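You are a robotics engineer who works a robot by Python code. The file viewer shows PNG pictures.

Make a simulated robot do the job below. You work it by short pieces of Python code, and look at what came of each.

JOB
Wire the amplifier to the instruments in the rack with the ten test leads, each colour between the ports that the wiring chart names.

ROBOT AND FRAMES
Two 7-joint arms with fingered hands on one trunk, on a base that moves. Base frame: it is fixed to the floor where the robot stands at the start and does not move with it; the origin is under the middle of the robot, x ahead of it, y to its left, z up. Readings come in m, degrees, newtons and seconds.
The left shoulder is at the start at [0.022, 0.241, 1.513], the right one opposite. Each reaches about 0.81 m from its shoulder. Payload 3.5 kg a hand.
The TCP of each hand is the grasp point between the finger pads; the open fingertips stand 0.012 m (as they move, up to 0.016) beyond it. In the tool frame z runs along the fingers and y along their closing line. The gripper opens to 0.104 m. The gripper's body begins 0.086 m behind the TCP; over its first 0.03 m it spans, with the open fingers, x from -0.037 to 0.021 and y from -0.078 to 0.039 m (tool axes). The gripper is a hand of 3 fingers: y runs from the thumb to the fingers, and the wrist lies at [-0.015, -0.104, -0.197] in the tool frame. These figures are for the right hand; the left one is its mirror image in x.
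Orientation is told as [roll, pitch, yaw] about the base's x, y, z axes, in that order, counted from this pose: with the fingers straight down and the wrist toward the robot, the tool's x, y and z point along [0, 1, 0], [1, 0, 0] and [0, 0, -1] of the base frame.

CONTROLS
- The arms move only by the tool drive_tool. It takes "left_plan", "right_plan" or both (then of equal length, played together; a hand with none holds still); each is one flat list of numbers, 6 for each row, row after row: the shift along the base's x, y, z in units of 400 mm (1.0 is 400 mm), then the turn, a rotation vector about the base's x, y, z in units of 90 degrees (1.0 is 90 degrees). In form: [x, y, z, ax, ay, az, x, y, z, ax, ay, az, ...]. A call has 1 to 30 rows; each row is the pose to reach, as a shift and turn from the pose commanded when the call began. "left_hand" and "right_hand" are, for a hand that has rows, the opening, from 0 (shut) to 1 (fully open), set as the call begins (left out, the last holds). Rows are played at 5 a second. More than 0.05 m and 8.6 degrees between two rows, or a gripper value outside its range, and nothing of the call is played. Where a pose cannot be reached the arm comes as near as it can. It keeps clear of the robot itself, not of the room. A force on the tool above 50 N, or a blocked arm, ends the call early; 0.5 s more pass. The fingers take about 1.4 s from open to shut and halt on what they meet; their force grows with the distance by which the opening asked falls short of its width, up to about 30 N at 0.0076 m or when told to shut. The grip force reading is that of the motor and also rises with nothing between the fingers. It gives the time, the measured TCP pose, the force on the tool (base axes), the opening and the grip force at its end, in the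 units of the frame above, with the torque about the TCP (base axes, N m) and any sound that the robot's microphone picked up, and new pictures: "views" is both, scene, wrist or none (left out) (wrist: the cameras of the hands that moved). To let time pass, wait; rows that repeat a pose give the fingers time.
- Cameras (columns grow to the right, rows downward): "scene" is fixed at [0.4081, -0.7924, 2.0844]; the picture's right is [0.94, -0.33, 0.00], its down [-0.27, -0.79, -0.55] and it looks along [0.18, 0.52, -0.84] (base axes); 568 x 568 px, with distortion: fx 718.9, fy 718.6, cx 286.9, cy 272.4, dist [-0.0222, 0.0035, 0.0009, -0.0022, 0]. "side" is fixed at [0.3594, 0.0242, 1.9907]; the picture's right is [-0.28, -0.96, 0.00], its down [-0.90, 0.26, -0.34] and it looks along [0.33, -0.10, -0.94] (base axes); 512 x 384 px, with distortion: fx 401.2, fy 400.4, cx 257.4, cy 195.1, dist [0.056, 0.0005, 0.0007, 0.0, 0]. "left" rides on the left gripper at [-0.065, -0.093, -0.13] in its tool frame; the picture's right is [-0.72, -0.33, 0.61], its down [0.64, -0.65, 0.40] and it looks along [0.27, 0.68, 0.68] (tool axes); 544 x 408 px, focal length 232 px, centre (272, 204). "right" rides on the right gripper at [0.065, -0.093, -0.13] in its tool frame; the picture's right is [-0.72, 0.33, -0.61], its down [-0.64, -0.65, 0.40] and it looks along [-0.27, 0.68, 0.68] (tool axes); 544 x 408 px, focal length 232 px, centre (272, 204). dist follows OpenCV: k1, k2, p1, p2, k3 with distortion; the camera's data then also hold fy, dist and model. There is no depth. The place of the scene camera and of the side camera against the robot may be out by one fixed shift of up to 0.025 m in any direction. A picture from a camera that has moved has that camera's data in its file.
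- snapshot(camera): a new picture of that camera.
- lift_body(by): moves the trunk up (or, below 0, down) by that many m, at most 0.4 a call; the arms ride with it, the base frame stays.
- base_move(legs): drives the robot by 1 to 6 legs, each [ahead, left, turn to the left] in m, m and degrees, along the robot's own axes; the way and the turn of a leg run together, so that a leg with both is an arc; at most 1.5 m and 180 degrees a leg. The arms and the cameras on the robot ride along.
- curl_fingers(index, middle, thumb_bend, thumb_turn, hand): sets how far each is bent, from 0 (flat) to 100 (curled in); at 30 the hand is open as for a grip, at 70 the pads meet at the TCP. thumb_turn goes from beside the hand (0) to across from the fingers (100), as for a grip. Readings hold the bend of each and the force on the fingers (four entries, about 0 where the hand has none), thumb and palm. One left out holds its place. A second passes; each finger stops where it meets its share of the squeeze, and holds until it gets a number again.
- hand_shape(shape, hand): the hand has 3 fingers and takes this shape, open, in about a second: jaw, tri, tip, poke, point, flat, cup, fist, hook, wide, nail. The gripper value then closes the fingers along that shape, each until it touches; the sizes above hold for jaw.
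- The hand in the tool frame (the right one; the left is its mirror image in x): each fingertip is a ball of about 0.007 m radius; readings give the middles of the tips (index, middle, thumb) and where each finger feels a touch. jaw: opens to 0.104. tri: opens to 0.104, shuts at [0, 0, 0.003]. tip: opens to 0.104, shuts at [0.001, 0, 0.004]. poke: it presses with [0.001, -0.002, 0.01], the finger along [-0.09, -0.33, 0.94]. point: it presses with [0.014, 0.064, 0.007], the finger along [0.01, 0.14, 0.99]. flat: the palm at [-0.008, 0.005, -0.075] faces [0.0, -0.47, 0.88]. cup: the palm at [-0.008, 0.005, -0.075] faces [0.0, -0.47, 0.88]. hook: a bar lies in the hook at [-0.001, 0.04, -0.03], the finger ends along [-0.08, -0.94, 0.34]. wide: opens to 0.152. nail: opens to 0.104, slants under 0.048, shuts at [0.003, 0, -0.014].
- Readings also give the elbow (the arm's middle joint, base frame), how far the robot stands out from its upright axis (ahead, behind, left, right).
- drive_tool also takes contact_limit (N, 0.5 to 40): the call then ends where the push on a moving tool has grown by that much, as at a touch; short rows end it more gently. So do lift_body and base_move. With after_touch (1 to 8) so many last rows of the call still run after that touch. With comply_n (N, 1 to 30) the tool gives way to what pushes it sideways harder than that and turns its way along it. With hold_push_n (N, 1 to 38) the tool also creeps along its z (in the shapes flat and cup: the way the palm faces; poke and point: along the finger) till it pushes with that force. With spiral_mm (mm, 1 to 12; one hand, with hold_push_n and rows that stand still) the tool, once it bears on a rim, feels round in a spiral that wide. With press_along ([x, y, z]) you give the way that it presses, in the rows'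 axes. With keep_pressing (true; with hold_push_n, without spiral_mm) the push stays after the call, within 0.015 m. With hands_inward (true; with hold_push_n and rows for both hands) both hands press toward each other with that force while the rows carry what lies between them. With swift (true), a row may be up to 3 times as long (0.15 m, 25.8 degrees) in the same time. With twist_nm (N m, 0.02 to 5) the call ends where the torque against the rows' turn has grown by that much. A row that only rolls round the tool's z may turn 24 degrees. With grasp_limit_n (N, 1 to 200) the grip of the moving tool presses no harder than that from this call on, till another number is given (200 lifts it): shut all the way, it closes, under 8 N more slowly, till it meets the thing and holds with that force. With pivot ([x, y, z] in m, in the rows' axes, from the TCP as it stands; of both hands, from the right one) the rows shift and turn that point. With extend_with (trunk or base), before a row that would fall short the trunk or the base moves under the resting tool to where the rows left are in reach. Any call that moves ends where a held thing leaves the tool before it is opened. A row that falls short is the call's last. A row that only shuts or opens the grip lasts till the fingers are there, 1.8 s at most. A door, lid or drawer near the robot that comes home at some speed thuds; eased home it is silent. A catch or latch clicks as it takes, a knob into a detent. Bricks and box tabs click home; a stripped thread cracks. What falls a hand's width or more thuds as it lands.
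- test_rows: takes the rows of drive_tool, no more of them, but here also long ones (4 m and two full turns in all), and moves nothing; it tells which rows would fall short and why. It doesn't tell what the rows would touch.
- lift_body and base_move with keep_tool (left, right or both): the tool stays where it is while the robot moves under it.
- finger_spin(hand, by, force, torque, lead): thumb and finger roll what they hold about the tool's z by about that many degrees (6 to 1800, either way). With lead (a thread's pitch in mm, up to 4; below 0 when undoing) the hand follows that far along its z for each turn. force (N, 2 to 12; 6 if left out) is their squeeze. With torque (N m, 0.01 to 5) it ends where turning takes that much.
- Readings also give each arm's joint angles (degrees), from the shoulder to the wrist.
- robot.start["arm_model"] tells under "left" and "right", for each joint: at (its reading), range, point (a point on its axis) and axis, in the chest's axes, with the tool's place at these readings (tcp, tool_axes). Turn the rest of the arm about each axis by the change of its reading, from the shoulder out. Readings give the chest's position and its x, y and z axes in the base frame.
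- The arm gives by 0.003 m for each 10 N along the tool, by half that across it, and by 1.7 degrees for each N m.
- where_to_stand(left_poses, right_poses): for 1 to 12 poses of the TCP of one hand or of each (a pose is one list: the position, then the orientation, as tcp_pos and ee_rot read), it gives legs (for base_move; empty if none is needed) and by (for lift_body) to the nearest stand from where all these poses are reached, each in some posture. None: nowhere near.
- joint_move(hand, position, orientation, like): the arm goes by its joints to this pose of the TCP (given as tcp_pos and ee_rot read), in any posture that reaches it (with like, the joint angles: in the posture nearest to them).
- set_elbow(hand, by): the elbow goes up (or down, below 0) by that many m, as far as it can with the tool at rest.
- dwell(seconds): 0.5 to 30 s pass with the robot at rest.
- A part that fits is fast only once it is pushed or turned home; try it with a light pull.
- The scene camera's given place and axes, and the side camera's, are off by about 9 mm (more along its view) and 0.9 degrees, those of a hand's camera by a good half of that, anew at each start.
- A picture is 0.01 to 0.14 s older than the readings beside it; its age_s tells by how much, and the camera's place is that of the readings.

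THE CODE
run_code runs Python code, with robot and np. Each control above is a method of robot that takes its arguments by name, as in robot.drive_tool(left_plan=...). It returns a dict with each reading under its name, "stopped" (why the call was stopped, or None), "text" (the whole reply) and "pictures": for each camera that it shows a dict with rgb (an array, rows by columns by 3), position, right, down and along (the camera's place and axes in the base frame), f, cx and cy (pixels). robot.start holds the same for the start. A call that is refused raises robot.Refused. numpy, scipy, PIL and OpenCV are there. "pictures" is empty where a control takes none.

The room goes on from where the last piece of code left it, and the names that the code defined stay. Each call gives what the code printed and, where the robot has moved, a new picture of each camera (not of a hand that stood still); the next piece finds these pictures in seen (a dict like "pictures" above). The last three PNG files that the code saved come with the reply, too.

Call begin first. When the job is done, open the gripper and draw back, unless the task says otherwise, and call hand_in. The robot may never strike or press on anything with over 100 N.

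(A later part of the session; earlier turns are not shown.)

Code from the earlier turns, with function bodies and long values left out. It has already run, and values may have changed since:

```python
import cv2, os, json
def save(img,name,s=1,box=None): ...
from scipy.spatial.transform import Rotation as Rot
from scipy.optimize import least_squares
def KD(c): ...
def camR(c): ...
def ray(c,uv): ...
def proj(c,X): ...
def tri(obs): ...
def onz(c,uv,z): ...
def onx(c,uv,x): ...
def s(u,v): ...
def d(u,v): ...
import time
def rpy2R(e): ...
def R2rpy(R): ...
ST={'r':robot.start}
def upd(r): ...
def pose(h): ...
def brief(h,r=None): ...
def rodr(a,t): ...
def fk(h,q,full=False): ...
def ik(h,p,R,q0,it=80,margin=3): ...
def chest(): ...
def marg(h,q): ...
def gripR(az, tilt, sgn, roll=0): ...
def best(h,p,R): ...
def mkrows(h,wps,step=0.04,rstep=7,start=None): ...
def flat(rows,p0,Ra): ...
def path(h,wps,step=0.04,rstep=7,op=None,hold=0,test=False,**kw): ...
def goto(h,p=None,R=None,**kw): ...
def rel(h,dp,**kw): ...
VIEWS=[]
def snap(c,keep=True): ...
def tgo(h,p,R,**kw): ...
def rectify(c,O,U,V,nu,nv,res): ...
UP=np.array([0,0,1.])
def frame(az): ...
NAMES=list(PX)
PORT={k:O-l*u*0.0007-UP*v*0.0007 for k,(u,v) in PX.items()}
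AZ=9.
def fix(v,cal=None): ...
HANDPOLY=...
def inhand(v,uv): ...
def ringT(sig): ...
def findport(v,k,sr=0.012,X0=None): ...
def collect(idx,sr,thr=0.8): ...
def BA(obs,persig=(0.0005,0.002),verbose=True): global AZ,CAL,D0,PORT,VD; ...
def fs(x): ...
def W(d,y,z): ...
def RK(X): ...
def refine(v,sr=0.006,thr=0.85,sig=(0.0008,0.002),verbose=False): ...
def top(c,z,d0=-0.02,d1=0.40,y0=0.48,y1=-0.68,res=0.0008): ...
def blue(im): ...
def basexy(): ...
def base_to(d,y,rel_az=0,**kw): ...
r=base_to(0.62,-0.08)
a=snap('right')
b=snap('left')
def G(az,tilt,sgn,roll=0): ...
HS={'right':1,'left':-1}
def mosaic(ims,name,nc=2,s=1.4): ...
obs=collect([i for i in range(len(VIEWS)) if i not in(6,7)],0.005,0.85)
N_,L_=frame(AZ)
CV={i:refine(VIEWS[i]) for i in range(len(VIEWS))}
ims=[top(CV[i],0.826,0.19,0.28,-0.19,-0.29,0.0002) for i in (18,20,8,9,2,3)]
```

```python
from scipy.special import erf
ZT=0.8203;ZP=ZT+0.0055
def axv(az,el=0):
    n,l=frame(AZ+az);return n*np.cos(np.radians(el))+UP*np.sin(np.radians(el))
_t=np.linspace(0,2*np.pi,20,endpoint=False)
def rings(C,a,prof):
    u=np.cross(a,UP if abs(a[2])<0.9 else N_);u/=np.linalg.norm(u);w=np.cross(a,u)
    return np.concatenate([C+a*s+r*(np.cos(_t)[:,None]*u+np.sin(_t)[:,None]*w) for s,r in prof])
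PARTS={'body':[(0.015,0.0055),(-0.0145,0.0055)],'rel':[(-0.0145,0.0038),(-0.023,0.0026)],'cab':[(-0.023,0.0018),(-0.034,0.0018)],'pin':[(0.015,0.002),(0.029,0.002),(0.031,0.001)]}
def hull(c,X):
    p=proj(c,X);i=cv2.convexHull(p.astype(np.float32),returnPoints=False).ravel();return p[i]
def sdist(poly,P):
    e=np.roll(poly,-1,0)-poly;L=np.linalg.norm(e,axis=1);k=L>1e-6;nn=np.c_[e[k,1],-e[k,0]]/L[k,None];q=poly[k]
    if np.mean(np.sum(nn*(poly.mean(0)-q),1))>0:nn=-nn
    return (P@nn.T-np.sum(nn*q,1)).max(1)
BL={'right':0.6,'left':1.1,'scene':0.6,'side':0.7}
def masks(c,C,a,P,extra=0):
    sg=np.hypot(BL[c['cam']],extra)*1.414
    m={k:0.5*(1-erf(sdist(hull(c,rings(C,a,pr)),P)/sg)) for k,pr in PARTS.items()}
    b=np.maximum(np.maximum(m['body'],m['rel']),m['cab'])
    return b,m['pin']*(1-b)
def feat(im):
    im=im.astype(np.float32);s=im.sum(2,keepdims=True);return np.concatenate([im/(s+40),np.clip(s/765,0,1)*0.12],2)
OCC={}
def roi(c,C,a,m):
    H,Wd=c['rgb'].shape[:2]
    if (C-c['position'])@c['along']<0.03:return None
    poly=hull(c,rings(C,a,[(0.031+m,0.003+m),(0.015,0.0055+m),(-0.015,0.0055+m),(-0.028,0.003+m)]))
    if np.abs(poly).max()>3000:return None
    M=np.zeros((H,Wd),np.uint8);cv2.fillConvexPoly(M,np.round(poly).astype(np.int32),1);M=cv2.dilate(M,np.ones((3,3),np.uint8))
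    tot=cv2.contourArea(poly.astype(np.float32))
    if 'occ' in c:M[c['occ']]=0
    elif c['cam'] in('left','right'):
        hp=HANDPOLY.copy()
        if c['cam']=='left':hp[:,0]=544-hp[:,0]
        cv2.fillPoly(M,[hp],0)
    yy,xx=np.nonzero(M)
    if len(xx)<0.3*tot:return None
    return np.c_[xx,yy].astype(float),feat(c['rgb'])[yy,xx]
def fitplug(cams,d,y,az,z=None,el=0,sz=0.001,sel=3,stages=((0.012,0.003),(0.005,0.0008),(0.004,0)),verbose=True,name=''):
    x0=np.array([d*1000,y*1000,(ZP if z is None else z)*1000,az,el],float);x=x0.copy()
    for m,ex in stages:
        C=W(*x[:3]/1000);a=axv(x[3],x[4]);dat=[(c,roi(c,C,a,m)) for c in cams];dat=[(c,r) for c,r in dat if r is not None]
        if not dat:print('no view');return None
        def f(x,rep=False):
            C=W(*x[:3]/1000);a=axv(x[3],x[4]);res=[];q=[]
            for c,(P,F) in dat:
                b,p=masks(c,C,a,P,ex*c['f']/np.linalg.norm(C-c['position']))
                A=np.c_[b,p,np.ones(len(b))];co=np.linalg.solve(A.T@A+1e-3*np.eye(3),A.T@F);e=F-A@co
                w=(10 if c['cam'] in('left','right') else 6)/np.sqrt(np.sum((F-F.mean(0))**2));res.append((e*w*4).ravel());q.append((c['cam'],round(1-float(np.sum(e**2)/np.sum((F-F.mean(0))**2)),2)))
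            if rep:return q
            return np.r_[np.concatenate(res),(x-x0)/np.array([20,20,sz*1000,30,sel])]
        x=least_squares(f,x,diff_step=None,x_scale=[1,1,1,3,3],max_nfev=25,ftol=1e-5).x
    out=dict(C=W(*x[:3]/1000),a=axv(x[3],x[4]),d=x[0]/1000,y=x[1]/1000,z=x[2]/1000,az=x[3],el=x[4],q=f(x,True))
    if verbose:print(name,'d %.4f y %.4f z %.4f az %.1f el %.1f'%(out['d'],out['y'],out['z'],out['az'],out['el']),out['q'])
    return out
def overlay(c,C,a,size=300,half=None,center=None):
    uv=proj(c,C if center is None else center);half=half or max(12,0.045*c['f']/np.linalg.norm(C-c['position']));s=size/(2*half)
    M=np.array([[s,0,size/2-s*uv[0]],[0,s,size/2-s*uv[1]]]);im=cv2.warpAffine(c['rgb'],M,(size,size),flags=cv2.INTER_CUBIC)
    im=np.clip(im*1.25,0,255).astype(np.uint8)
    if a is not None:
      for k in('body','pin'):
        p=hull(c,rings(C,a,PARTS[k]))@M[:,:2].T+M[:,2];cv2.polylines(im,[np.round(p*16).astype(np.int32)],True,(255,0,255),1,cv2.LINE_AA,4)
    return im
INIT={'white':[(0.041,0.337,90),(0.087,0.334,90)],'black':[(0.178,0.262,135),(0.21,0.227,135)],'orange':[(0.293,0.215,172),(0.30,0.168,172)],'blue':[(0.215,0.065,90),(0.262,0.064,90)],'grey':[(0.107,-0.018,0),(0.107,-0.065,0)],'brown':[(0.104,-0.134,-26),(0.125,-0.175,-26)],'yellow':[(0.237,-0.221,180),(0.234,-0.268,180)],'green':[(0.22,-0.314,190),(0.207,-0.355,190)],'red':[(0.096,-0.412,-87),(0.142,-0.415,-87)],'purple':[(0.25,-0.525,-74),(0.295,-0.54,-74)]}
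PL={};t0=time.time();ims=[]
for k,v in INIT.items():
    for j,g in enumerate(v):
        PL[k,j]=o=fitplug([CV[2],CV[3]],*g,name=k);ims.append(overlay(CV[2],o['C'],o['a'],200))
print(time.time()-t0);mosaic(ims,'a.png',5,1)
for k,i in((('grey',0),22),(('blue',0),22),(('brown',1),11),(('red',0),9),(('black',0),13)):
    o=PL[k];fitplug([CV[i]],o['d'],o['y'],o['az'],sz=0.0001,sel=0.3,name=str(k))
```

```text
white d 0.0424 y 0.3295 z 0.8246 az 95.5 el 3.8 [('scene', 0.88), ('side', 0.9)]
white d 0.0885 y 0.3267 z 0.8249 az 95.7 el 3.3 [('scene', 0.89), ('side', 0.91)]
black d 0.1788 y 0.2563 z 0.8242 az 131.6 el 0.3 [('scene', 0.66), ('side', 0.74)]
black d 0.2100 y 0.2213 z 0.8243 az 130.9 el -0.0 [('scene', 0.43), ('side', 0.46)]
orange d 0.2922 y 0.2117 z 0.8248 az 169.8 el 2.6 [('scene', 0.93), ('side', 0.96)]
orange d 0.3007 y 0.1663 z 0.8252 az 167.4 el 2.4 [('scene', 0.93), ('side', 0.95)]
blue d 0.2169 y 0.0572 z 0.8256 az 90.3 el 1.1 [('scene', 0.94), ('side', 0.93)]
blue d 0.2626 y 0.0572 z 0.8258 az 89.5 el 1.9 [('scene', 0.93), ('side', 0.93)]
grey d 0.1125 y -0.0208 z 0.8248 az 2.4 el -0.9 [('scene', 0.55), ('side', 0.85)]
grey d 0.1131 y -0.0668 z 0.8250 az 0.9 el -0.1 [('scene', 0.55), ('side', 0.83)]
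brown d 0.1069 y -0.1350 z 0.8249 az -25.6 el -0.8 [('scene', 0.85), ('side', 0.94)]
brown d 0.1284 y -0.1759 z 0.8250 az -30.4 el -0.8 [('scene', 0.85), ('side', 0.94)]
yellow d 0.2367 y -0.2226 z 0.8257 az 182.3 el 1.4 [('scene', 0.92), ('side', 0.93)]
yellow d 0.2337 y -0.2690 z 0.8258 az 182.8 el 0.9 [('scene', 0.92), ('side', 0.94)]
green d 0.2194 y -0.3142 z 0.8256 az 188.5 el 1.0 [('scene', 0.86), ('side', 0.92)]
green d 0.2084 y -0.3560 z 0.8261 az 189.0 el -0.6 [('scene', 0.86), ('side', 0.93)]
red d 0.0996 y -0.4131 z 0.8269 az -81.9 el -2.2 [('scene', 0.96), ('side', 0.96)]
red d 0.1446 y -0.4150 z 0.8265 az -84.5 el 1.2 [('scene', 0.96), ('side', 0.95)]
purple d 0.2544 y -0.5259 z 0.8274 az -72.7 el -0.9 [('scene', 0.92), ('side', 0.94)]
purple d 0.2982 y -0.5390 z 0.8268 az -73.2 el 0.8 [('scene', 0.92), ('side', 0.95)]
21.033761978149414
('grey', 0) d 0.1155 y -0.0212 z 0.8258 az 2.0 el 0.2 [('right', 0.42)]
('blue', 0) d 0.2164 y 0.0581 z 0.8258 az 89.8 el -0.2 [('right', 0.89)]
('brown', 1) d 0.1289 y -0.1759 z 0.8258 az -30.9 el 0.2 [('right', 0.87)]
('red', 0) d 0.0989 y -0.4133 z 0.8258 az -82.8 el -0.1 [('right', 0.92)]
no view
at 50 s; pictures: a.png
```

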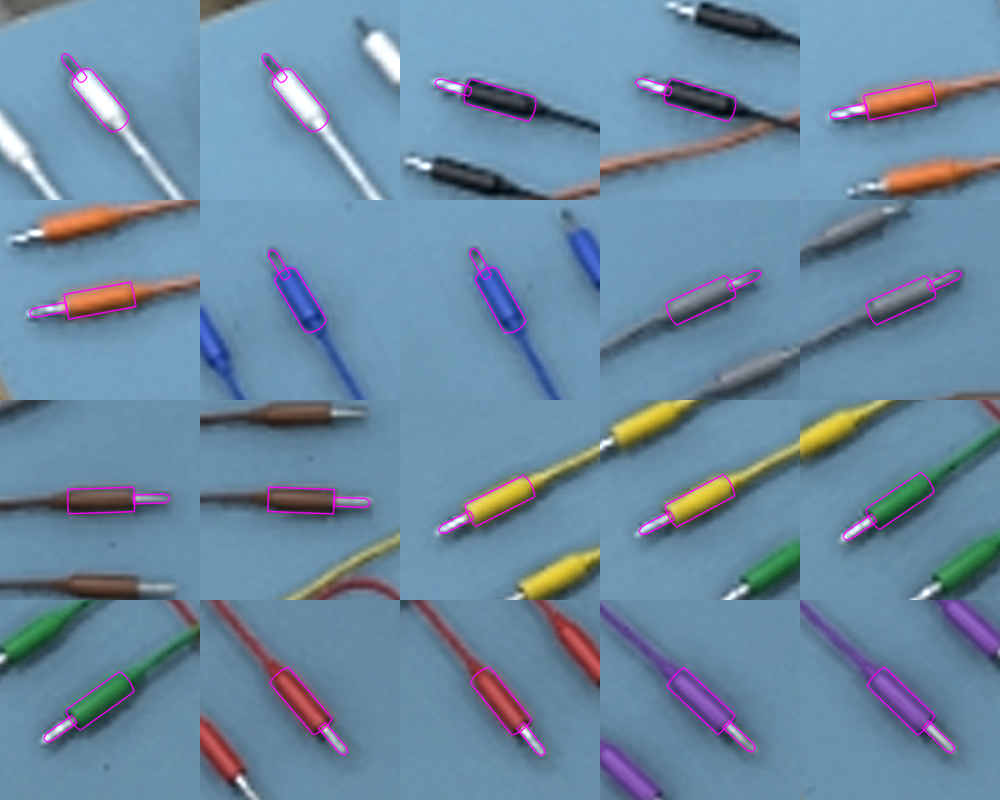

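```python
PINCH={'right':np.array([0.0004,0,0.0033]),'left':np.array([-0.0006,0,0.0036])}
def tcp_for(h,P,R):return np.array(P)-R@PINCH[h]
def look(*cs):
    return [refine(snap(c,False)) for c in cs]
def hover(h,o,tilt=30,up=0.04,op=0.028,along=-0.002,sgn=None,via=None,**kw):
    R=G(o['az'],tilt,sgn or HS[h]);P=o['C']+along*axv(o['az']);P[2]=ZT+0.007
    p=tcp_for(h,P,R);wps=(via or [])+[(p+UP*(up+0.05),R),(p+UP*up,R)]
    t=path(h,wps+[(p,R)],test=True)['text']
    if not t.startswith('every row'):print('TEST',t);return None
    path(h,wps,op=op/0.104,**kw);return p,R
tgo('left',W(0.13,0.13,0.92),G(0,30,-1))
o=PL['grey',0];hv=hover('right',o);brief('right')
cr,cl=look('right','left')
o2=fitplug([cr],o['d'],o['y'],o['az'],sz=0.0001,sel=0.3);fitplug([cl],o['d'],o['y'],o['az'],sz=0.0001,sel=0.3);fitplug([cl,cr],o['d'],o['y'],o['az'],sz=0.003)
mosaic([overlay(c,o2['C'],o2['a'],500) for c in(cr,cl)],'a.png',2,1)
```

```text
right t 53.3 p [0.6678, 0.1005, 0.87] rot [-29.9, 0.4, 102.7] F [-0.2, 0.3, -1.0] op 0.0273 gf 0.1 q [48.8, 11.4, -69.7, 79.3, 43.8, -42.9, -42.5] stop None
 d 0.1304 y -0.0262 z 0.8258 az 1.8 el 0.0 [('right', 0.36)]
 d 0.1298 y -0.0160 z 0.8258 az 1.3 el 0.0 [('left', 0.47)]
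 d 0.1264 y -0.0228 z 0.8209 az 1.5 el -0.1 [('left', 0.46), ('right', 0.35)]
at 53 s; pictures: scene, right, left, side, a.png
```

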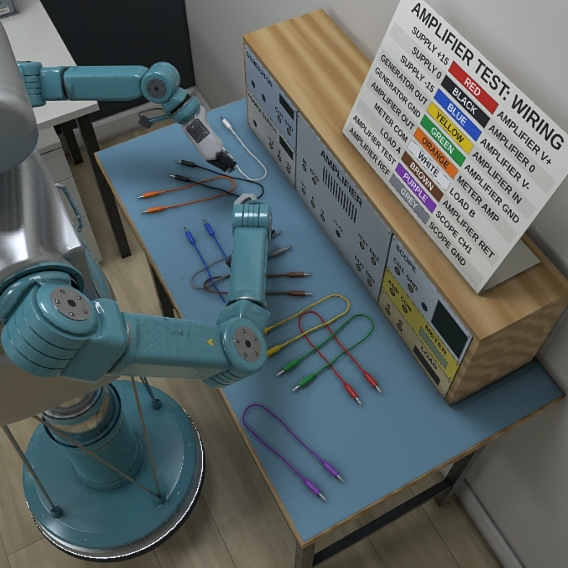

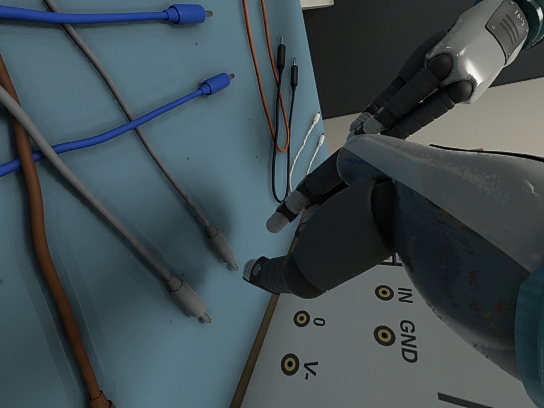

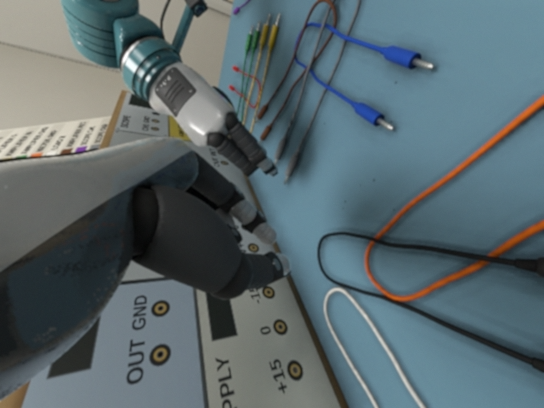

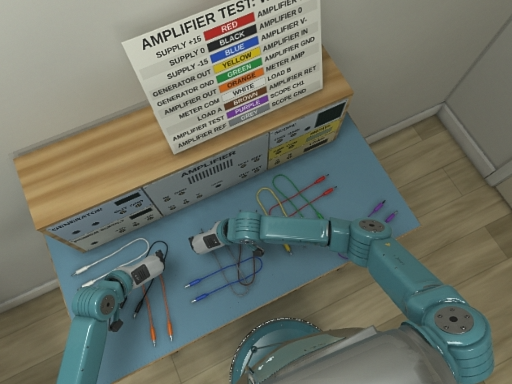

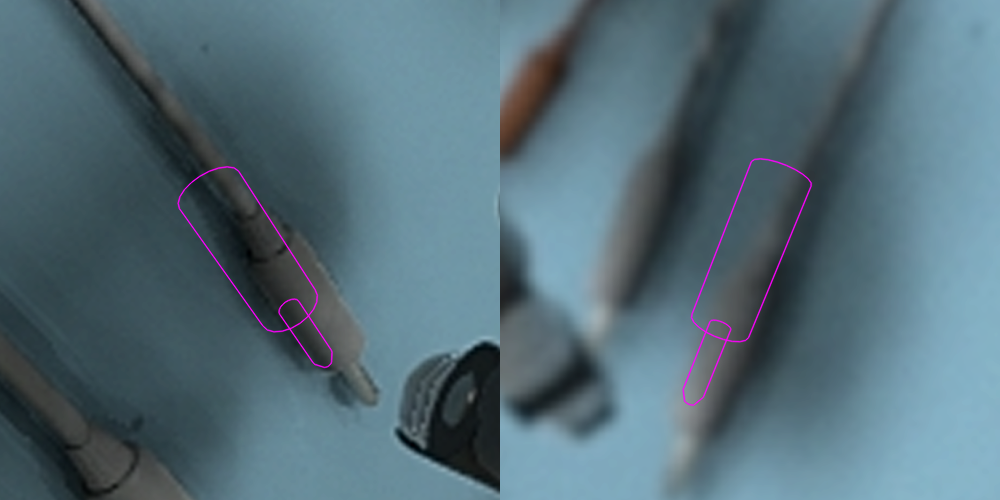

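```python
COL=['grey']
def feat(im):
    im=im.astype(np.float32);s=im.sum(2,keepdims=True)
    if COL[0]=='black':return np.concatenate([im/(s+40),1/(1+np.exp(np.clip((s-135)/15,-30,30)))*0.06],2)
    if COL[0]=='white':return np.concatenate([im/(s+5),np.clip(s/765,0,1)*0.15],2)
    return im/(s+3)
o2=fitplug([cr],o['d'],o['y'],o['az'],sz=0.0001,sel=0.3);fitplug([cl],o['d'],o['y'],o['az'],sz=0.0001,sel=0.3);fitplug([cl,cr],o['d'],o['y'],o['az'],sz=0.003);fitplug([CV[2],CV[3]],o['d'],o['y'],o['az'])
mosaic([overlay(c,o2['C'],o2['a'],400) for c in(cr,cl)],'a.png',2,1)
```

```text
d 0.1111 y -0.0210 z 0.8258 az 2.7 el -0.3 [('right', 0.78)]
 d 0.1124 y -0.0215 z 0.8258 az 1.5 el -0.2 [('left', 0.91)]
 d 0.1114 y -0.0212 z 0.8259 az 2.3 el -0.2 [('left', 0.9), ('right', 0.78)]
 d 0.1119 y -0.0205 z 0.8261 az 2.0 el -2.5 [('scene', 0.88), ('side', 0.93)]
at 53 s; pictures: a.png
```

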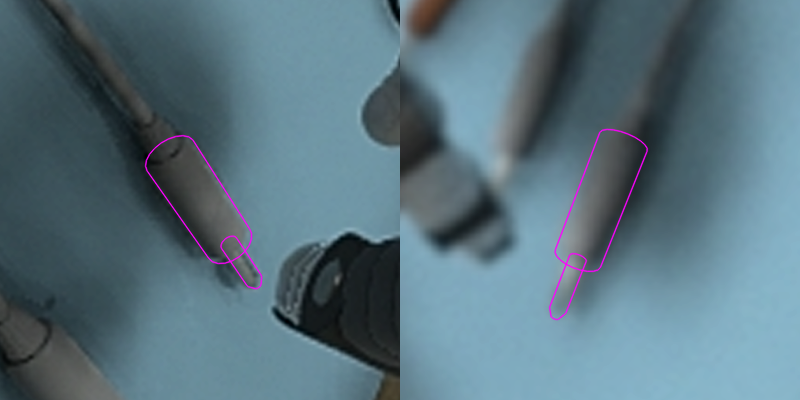

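```python
CT={}
for h in('left','right'):
    vs=[v for v in VIEWS if v['cam']==h]
    t=np.mean([v['pose'][1].T@(fix(v)['position']-v['pose'][0]) for v in vs],0)
    Rm=Rot.from_matrix([v['pose'][1].T@camR(fix(v)) for v in vs]).mean().as_matrix();CT[h]=(t,Rm);print(h,t)
def campose(c):
    t,Rm=CT[c['cam']];R=camR(c)@Rm.T;return c['position']-R@t,R
def estpose(c,w=0.6):
    p,R=campose(c);p2,R2=c['pose'];return w*p+(1-w)*p2,Rot.from_matrix([R,R2]).mean([w,1-w]).as_matrix()
def drive(h,wps,start,step=0.04,rstep=7,op=None,hold=0,**kw):
    rows=mkrows(h,wps,step,rstep,start=start);rows+=[rows[-1]]*hold
    a={h+'_plan':flat(rows,*start)}
    if op is not None:a[h+'_hand']=float(op)
    return upd(robot.drive_tool(**a,**kw))
print(RK(campose(cr)[0]),RK(pose('right')[0]))
h='right';R=G(o2['az'],30,1);P=o2['C']-0.002*o2['a'];P[2]=ZT+0.007;p=tcp_for(h,P,R)
r=drive(h,[(p+UP*0.006,R)],estpose(cr));brief(h)
r=upd(robot.drive_tool(right_plan=[x for i in range(1,11) for x in (0,0,-0.001*i/0.4,0,0,0)],contact_limit=2.0));print(r['text'])
print(RK(pose(h)[0]),RK(p))
cr,cl=look('right','left');print(RK(campose(cr)[0]))
mosaic([overlay(c,o2['C'],None,500) for c in(cr,cl)],'a.png',2,1)
```

```text
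left [-0.0645 -0.0927 -0.1225]
right [ 0.0626 -0.0945 -0.126 ]
[ 0.1158 -0.0197  0.8689] [ 0.1162 -0.0195  0.87  ]
right t 54.0 p [0.6677, 0.0979, 0.8357] rot [-30.1, 0.0, 102.6] F [0.6, -0.2, -0.4] op 0.0273 gf 0.1 q [47.0, 9.9, -70.8, 72.8, 45.1, -37.1, -46.4] stop None
t: 55.8
left_tcp_pos: [0.6278, 0.2472, 0.9209]
left_ee_rot: [30.2, -0.4, -79.9]
left_force: [0.1, 0.3, -0.1]
left_ft_torque: [0.04, 0.02, 0.02]
left_opening: 0.0119
left_finger_force: 0.1
left_shape: tip
left_bend: [64.0, 93.0, 65.0, 100.0]
left_finger forces: [0.0, 0.0, 0.0, 0.0, 0.0, 0.0]
left_fingertips: [[-0.001, 0.0132, 0.0038], [0.0094, -0.0036, -0.0479], [-0.0003, -0.0138, 0.0036]]
left_joint angles: [28.2, 47.7, -35.1, 102.2, 74.1, -52.3, -74.6]
left_elbow: [0.2588, 0.4216, 1.0929]
right_tcp_pos: [0.669, 0.0984, 0.8329]
right_ee_rot: [-30.1, 0.0, 102.6]
right_force: [0.3, 0.2, 0.1]
right_ft_torque: [-0.02, -0.02, 0.0]
right_opening: 0.0276
right_finger_force: 0.1
right_shape: tip
right_bend: [59.0, 93.0, 60.0, 100.0]
right_finger forces: [0.0, 0.0, 0.0, 0.0, 0.6, 0.0]
right_fingertips: [[-0.0006, 0.0208, 0.003], [-0.0092, -0.0034, -0.0479], [0.0007, -0.0216, 0.0027]]
right_touch: [-, -, [0.0027, -0.0257, 0.0119]]
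right_joint angles: [46.9, 9.8, -70.9, 72.1, 45.4, -36.6, -46.8]
right_elbow: [0.4853, -0.2666, 1.0658]
right joints allow a turn about the tool's z of: [50.0, -70.0]
trunk travel left (down, up): [-0.377, 0.377]
robot x, y, heading: [0.1815, -0.0531, 10.2]
stands out: [0.52, 0.24, 0.53, 0.338]
chest position: [0.2111, -0.0443, 1.2826]
chest axes: [[0.982, 0.1739, -0.0741], [-0.1744, 0.9847, 0.0], [0.0729, 0.0129, 0.9973]]
stopped in row 7 (right hand): the force on the tool changed by as much as was asked; the commanded pose now lies on the row's line, as far along as the tool got
[ 0.1154 -0.0217  0.8329] [ 0.1144 -0.0212  0.8304]
[ 0.1142 -0.0212  0.8325]
at 56 s; pictures: scene, right, side, a.png
```

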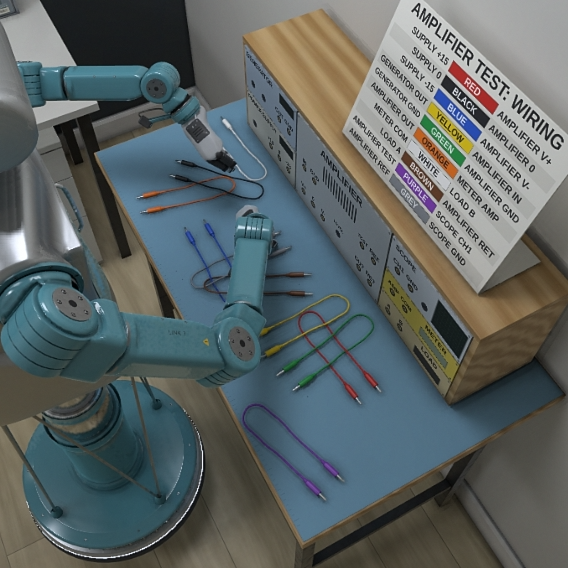

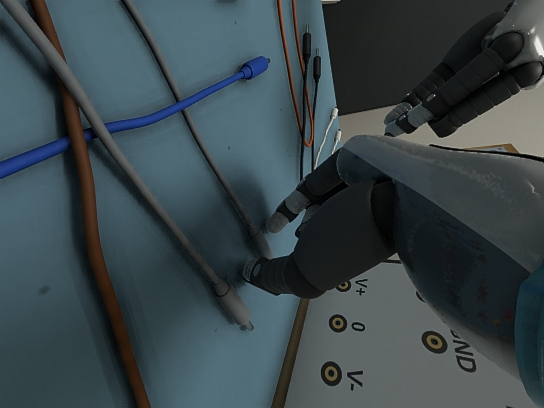

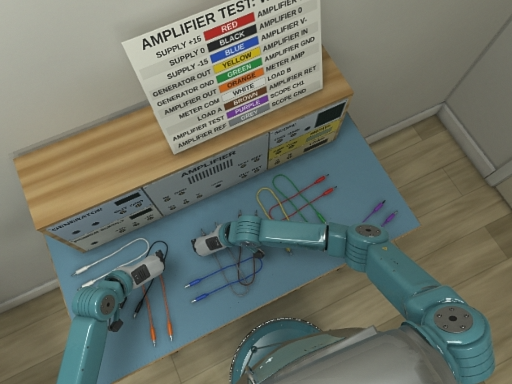

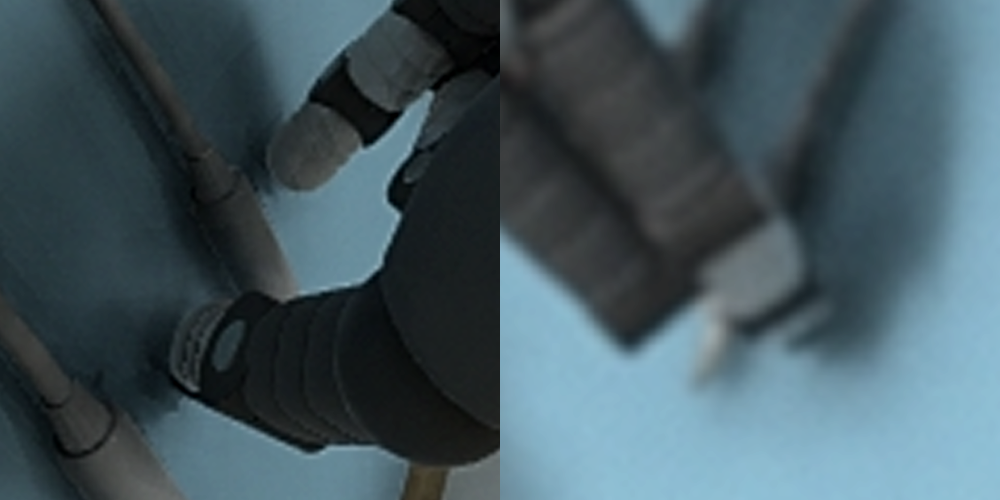

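```python
def fing(h):
    r=ST['r'];print(' op',r[h+'_opening'],'gf',r[h+'_finger_force'],'ff',r[h+'_finger forces'],'tips',r[h+'_fingertips'][0],r[h+'_fingertips'][2],'touch',r.get(h+'_touch'),'F',r.get(h+'_mean force',r[h+'_force']),'RK',RK(pose(h)[0]),r['stopped'],{k:v for k,v in r.items() if 'sound' in k or 'heard' in k})
r=upd(robot.drive_tool(right_plan=[0]*6*4,right_hand=0,grasp_limit_n=12));fing(h)
r=upd(robot.drive_tool(right_plan=[x for i in (1,2,3,3,3) for x in (0,0,0.008*i/0.4,0,0,0)]));fing(h)
cr,cl=look('right','left');C=pose(h)[0]
mosaic([overlay(c,C,None,500) for c in(cr,cl)],'a.png',2,1)
```

```text
op 0.005 gf 5.2 ff [6.1, 0.0, 0.0, 0.0, 5.5, 0.0] tips [0.0007, 0.009, 0.004] [0.0008, -0.0097, 0.003] touch [[0.0023, 0.0045, 0.0054], None, [0.0003, -0.0051, 0.0056]] F [0.18, 0.13, 0.96] RK [ 0.1151 -0.0217  0.8332] None {}
 op 0.005 gf 5.3 ff [3.6, 0.0, 0.0, 0.0, 3.7, 0.0] tips [0.0007, 0.009, 0.004] [0.0005, -0.0089, 0.0025] touch [[0.0023, 0.0044, 0.0047], None, [0.0012, -0.0041, 0.0051]] F [-0.38, -0.04, -0.05] RK [ 0.1151 -0.0223  0.8565] None {}
at 59 s; pictures: scene, right, side, a.png
```

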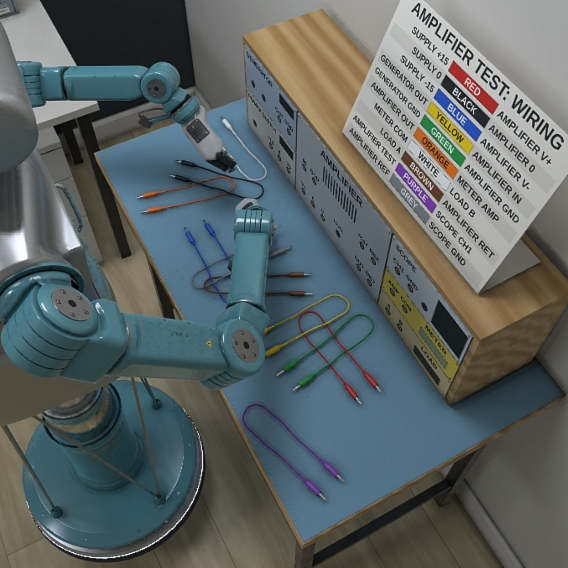

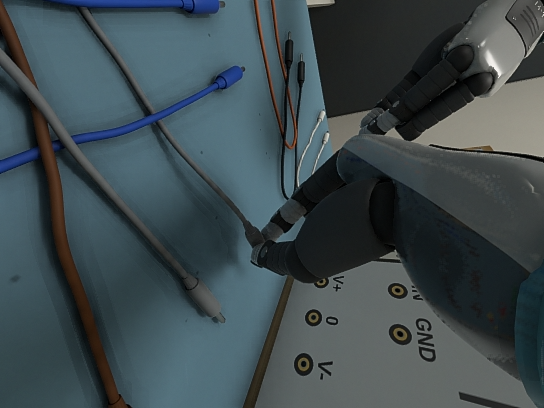

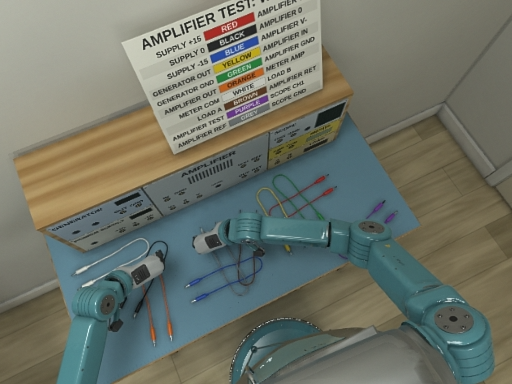

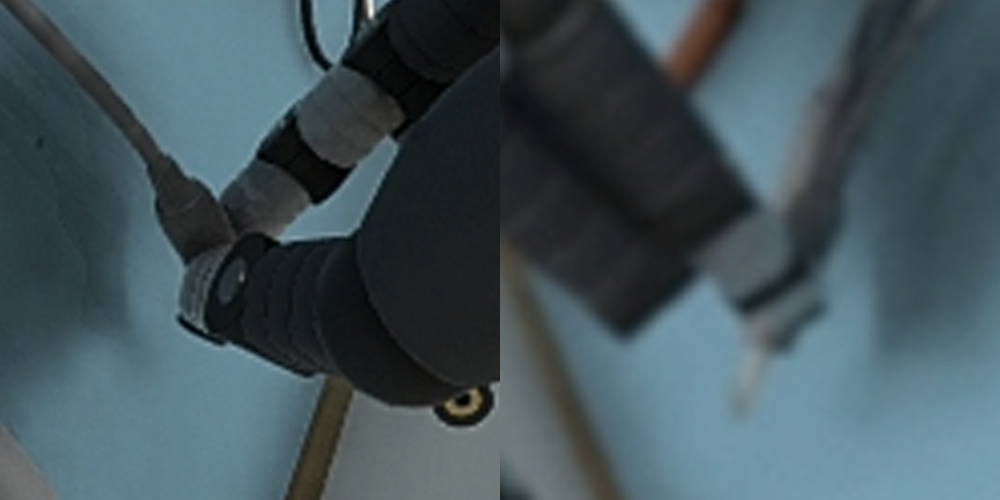

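```python
r=rel(h,[0,0,-0.0235]);r=upd(robot.drive_tool(right_plan=[0]*6*3,right_hand=0.25));fing(h)
goto(h,pose(h)[0]+UP*0.06)
r=upd(robot.hand_shape(shape='nail',hand='right'));fing(h)
r=upd(robot.drive_tool(right_plan=[0]*6*6,right_hand=0.022/0.104));fing(h)
r=upd(robot.hand_shape(shape='nail',hand='left'))
r=upd(robot.drive_tool(left_plan=[0]*6*6,left_hand=0.022/0.104));fing('left')
cr,cl=look('right','left')
mosaic([overlay(cr,pose('right')[0],None,500),overlay(cl,pose('right')[0],None,500),overlay(cl,pose('left')[0],None,500)],'a.png',3,1)
```

```text
op 0.0279 gf 0.1 ff [0.1, 0.0, 0.1, 0.0, 0.0, 0.0] tips [-0.0001, 0.0197, 0.0038] [0.0, -0.0211, 0.0026] touch None F [0.19, 0.05, 0.69] RK [ 0.1155 -0.0211  0.8336] None {}
 op 0.0938 gf 0.0 ff [0.1, 0.0, 0.0, 0.0, 0.0, 0.1] tips [0.0005, 0.0571, 0.0029] [0.0009, -0.0579, 0.0026] touch None F [0.3, 0.1, -0.2] RK [ 0.1164 -0.0214  0.8933] None {}
 op 0.0218 gf 0.1 ff [0.0, 0.1, 0.0, 0.1, 0.1, 0.0] tips [0.0025, 0.018, -0.0128] [0.0018, -0.0192, -0.0156] touch None F [0.11, -0.04, 0.09] RK [ 0.1164 -0.0214  0.8932] None {}
 op 0.0219 gf 0.0 ff [0.0, 0.1, 0.0, 0.1, 0.0, 0.0] tips [-0.0023, 0.0176, -0.0143] [-0.0024, -0.0189, -0.0145] touch None F [0.14, -0.04, -0.05] RK [0.1295 0.132  0.9209] None {}
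at 71 s; pictures: scene, right, left, side, a.png
```

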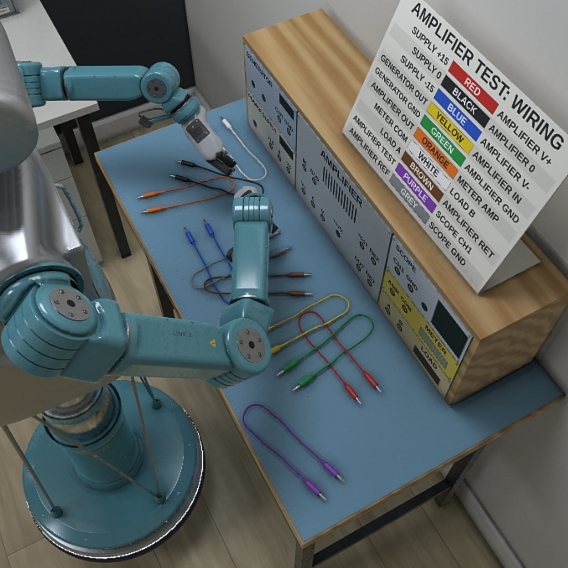

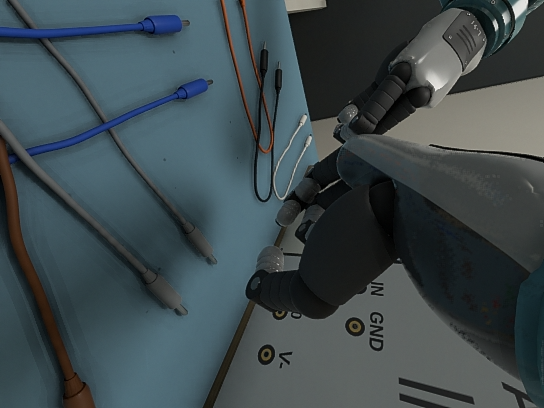

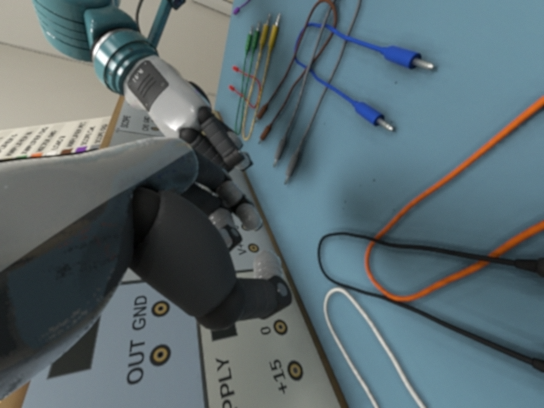

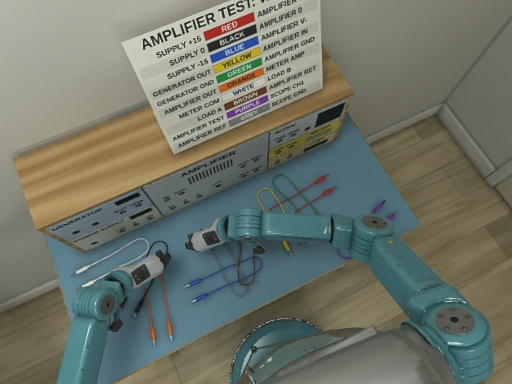

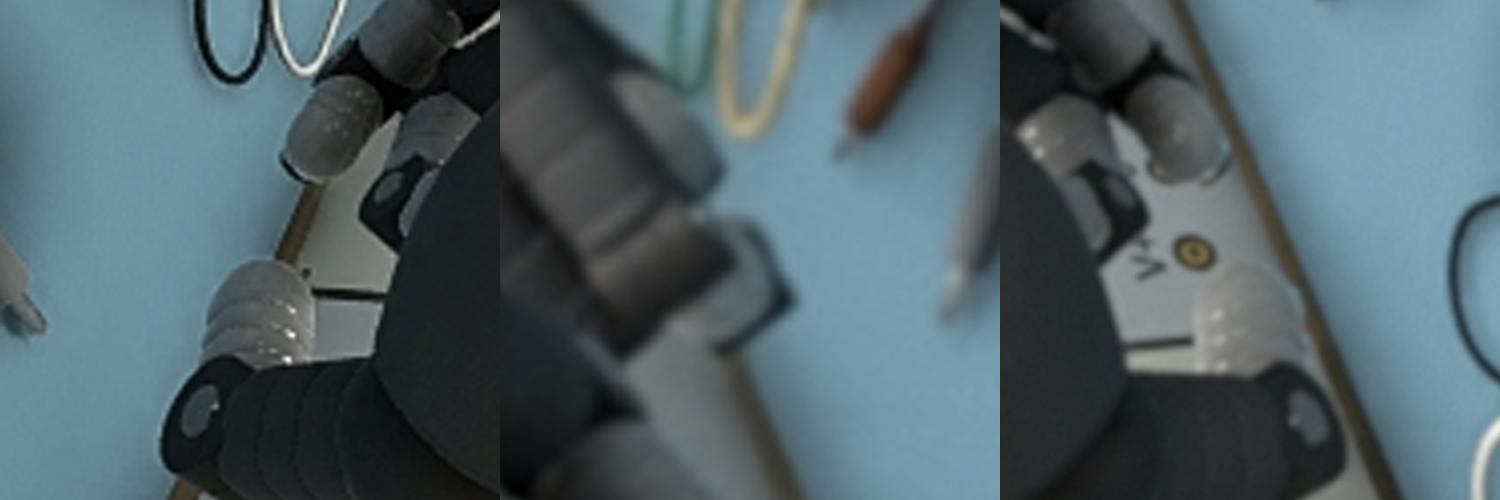

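```python
o=fitplug([cl,cr],o2['d'],o2['y'],o2['az'])
PINCHN={'right':np.array([0.0022,0,-0.0142]),'left':np.array([-0.0023,0,-0.0144])}
PINCHT=dict(PINCH);PINCH=PINCHN
tgo('right',W(0.07,-0.11,0.90),G(20,40,1))
h='left';hv=hover(h,o,tilt=30,op=0.022,up=0.03);brief(h)
cr,cl=look('right','left')
o2=fitplug([cl,cr],o['d'],o['y'],o['az'])
R=G(o2['az'],30,-1);P=o2['C']-0.002*o2['a'];P[2]=ZT+0.007;p=tcp_for(h,P,R)
r=drive(h,[(p+UP*0.007,R)],estpose(cl));brief(h)
r=upd(robot.drive_tool(left_plan=[x for i in range(1,11) for x in (0,0,-0.001*i/0.4,0,0,0)],contact_limit=2.0));fing(h);print(RK(p))
cr,cl=look('right','left');print(RK(campose(cl)[0]))
mosaic([overlay(c,o2['C'],None,500) for c in(cr,cl)],'a.png',2,1)
```

```text
d 0.1131 y -0.0206 z 0.8263 az 3.5 el -0.0 [('left', 0.9), ('right', 0.85)]
left t 73.9 p [0.678, 0.1018, 0.8451] rot [30.0, 0.0, -76.4] F [0.1, 0.2, 0.1] op 0.0219 gf 0.1 q [32.8, 22.4, -47.7, 86.9, 46.8, -46.5, -59.7] stop None
 d 0.1127 y -0.0209 z 0.8263 az 2.6 el 0.4 [('left', 0.91), ('right', 0.6)]
left t 74.6 p [0.6782, 0.103, 0.8227] rot [30.1, -0.1, -76.8] F [0.6, 0.1, 0.5] op 0.0219 gf 0.1 q [32.4, 21.5, -48.7, 82.4, 48.7, -42.9, -63.4] stop None
 op 0.023 gf 0.0 ff [0.5, 0.1, 0.0, 0.0, 0.1, 0.1] tips [-0.0023, 0.0176, -0.0143] [-0.0016, -0.0195, -0.015] touch [[-0.0058, 0.0144, -0.0066], None, None] F [-0.4, 0.2, 1.0] RK [ 0.1063 -0.0207  0.8167] stopped in row 9 (left hand): the force on the tool changed by as much as was asked; the commanded pose now lies on the row's line, as far along as the tool got {}
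[ 0.1055 -0.0206  0.816 ]
[ 0.1059 -0.0211  0.8161]
at 77 s; pictures: scene, right, left, side, a.png
```

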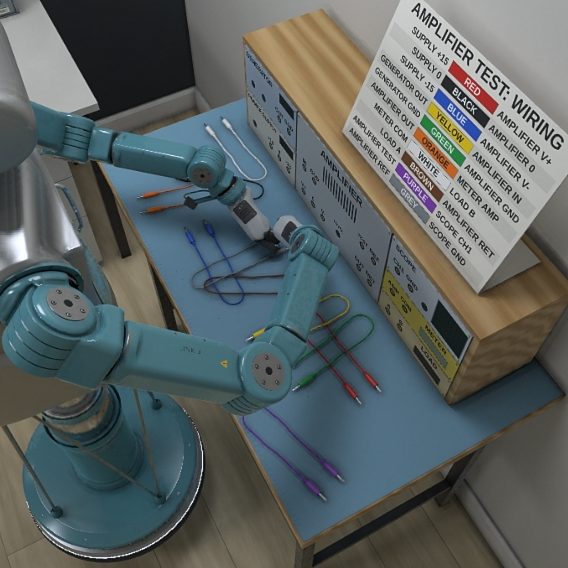

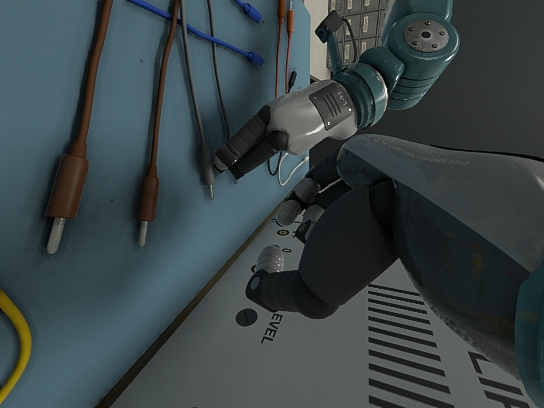

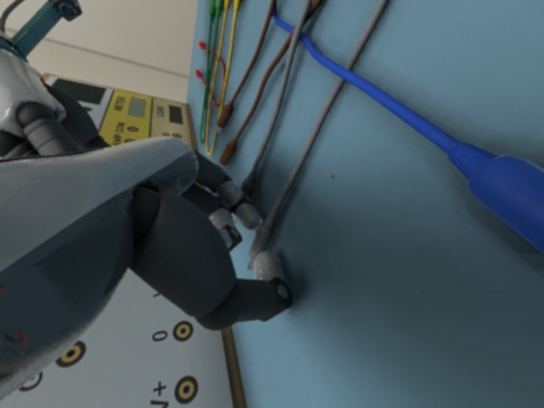

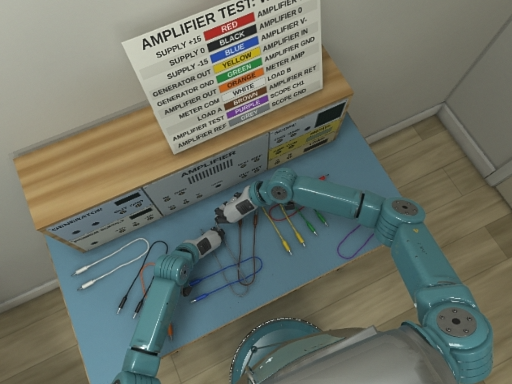

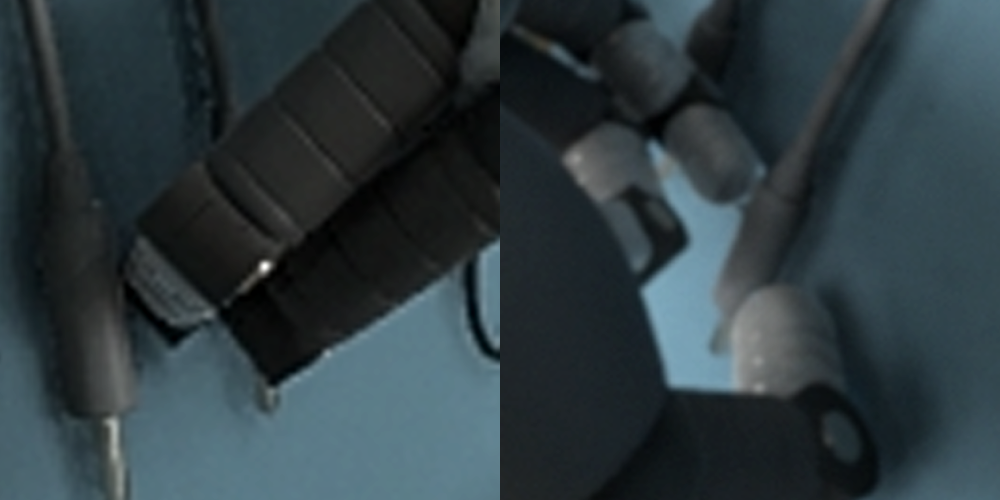

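```python
r=upd(robot.drive_tool(left_plan=[0]*6*4,left_hand=0,grasp_limit_n=6,hold_push_n=2,press_along=[0,0,-1]));fing(h)
r=upd(robot.drive_tool(left_plan=[x for i in (1,2,3,3,3) for x in (0,0,0.008*i/0.4,0,0,0)]));fing(h)
a=look('left')[0]
r=upd(robot.drive_tool(left_plan=[0]*6*5,left_hand=0,grasp_limit_n=20));fing(h)
cr,cl=look('right','left');C=pose(h)[0]+pose(h)[1]@PINCH[h]
mosaic([overlay(c,C,None,500) for c in(cr,a,cl)],'a.png',3,1)
```

```text
op 0.0059 gf 3.0 ff [4.0, 0.0, 0.0, 0.0, 2.8, 0.0] tips [-0.0036, 0.0087, -0.0142] [-0.0027, -0.0127, -0.0158] touch [[-0.0026, 0.0036, -0.0113], None, [-0.0029, -0.0072, -0.0115]] F [0.06, -0.38, 1.32] RK [ 0.1041 -0.021   0.8176] None {}
 op 0.0058 gf 2.7 ff [2.6, 0.0, 0.0, 0.0, 2.6, 0.0] tips [-0.0036, 0.0087, -0.0142] [-0.0027, -0.0127, -0.0158] touch [[-0.0034, 0.0025, -0.0106], None, [-0.0031, -0.0068, -0.0125]] F [-0.2, -0.07, 0.06] RK [ 0.1042 -0.0189  0.8416] None {}
 op 0.0043 gf 8.7 ff [7.6, 0.0, 0.0, 0.0, 7.5, 0.1] tips [-0.004, 0.0082, -0.0134] [-0.0016, -0.0123, -0.0158] touch [[-0.0011, 0.0035, -0.0088], None, [0.0008, -0.0071, -0.0096]] F [-0.09, -0.05, -0.23] RK [ 0.1042 -0.0191  0.8414] None {}
at 81 s; pictures: scene, left, side, a.png
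```

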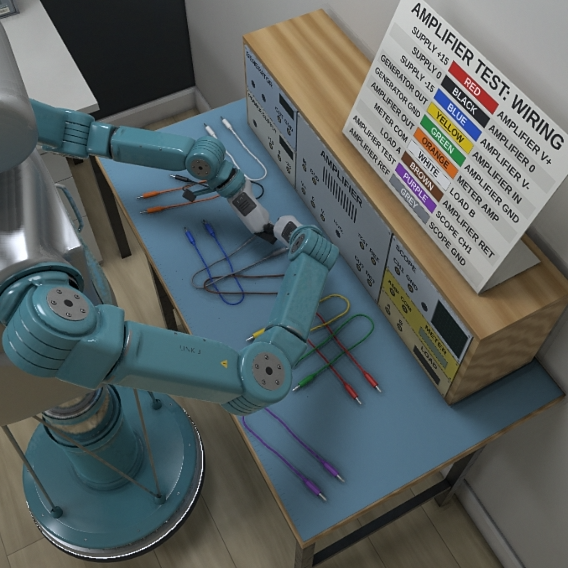

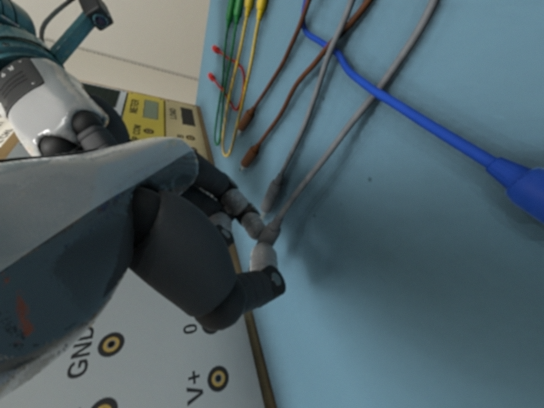

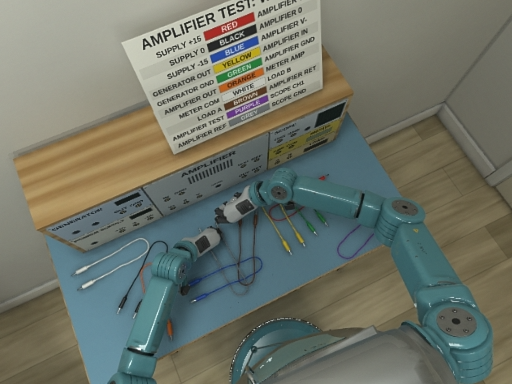

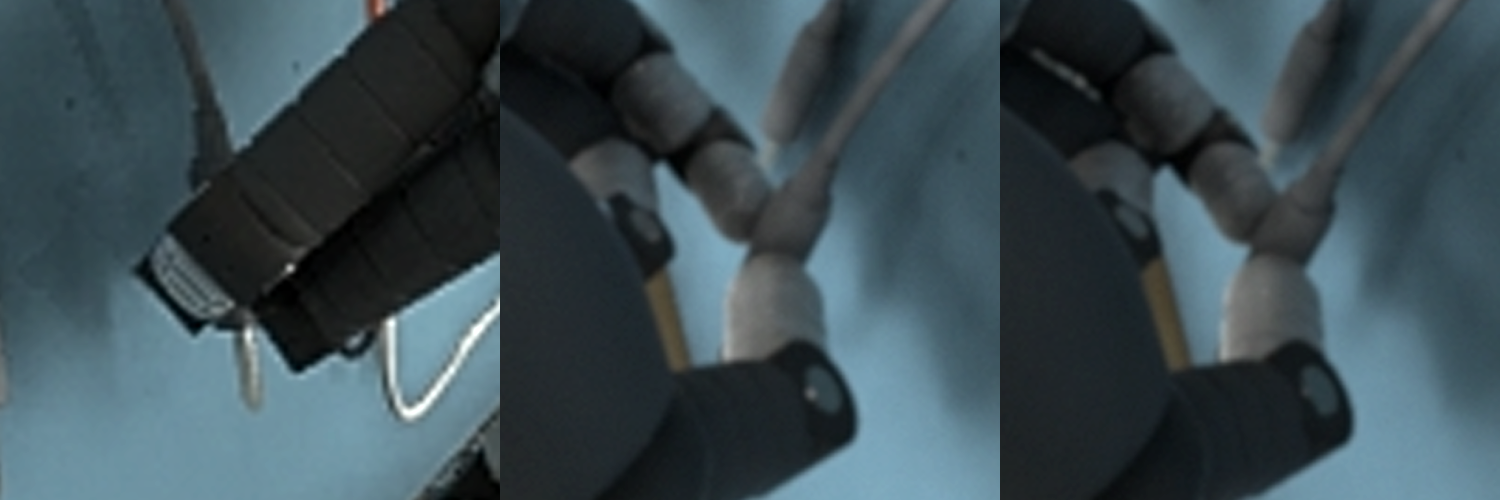

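```python
o3=fitplug([cl,cr],*RK(C)[:2],2,z=C[2]-0.003,sz=0.005,sel=15);p,R=estpose(cl);print(R.T@(o3['C']-p),R.T@o3['a'])
tgo('right',W(0.2,-0.40,1.0),G(0,40,1))
R=G(-14,30,-1);p=tcp_for(h,W(0.112,-0.099,ZT+0.017),R)
path(h,[(p+UP*0.02,R),(p,R)],step=0.02);fing(h)
r=upd(robot.drive_tool(left_plan=[0]*6*3,left_hand=0.018/0.104));fing(h)
goto(h,pose(h)[0]+UP*0.06)
tgo('left',W(0.2,0.25,1.0),G(30,30,-1))
def tops(name='a.png',cs=('scene','side'),z=ZP,res=0.0008,**kw):
    global TS
    TS=[fix(snap(c,False)) for c in cs];ims=[]
    d0=kw.get('d0',-0.02);y0=kw.get('y0',0.42);y1=kw.get('y1',-0.64);d1=kw.get('d1',0.38)
    for c in TS:
        im=np.ascontiguousarray(np.clip(top(c,z,d0,d1,y0,y1,res)*1.2,0,255).astype(np.uint8))
        for y in np.arange(np.ceil(y1*10),y0*10)/10:
            u=int((y0-y)/res);cv2.putText(im,'%.1f'%y,(u-12,im.shape[0]-4),0,0.45,(255,255,0),1)
            for d in(0,0.1,0.2,0.3):cv2.drawMarker(im,(u,int((d-d0)/res)),(255,255,255),0,7,1)
        ims.append(im)
    save(np.vstack(ims),name)
tops()
```

```text
d 0.1177 y -0.0311 z 0.8607 az 64.6 el -16.5 [('right', 0.27)]
[-0.0019  0.0107 -0.0234] [ 0.2528 -0.8442  0.4726]
 op 0.0042 gf 8.7 ff [7.7, 0.0, 0.1, 0.1, 7.5, 0.0] tips [-0.004, 0.0082, -0.0134] [-0.0016, -0.0123, -0.0158] touch [[-0.001, 0.003, -0.009], None, [-0.0006, -0.0066, -0.01]] F [0.6, 1.0, 0.0] RK [ 0.1046 -0.1032  0.8261] None {}
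 op 0.0175 gf 0.1 ff [0.0, 0.0, 0.0, 0.0, 0.0, 0.0] tips [-0.0021, 0.0158, -0.0129] [-0.0017, -0.0164, -0.0153] touch None F [0.13, -0.13, 0.09] RK [ 0.1045 -0.103   0.8263] None {}
at 90 s; pictures: scene, right, left, side, a.png
```

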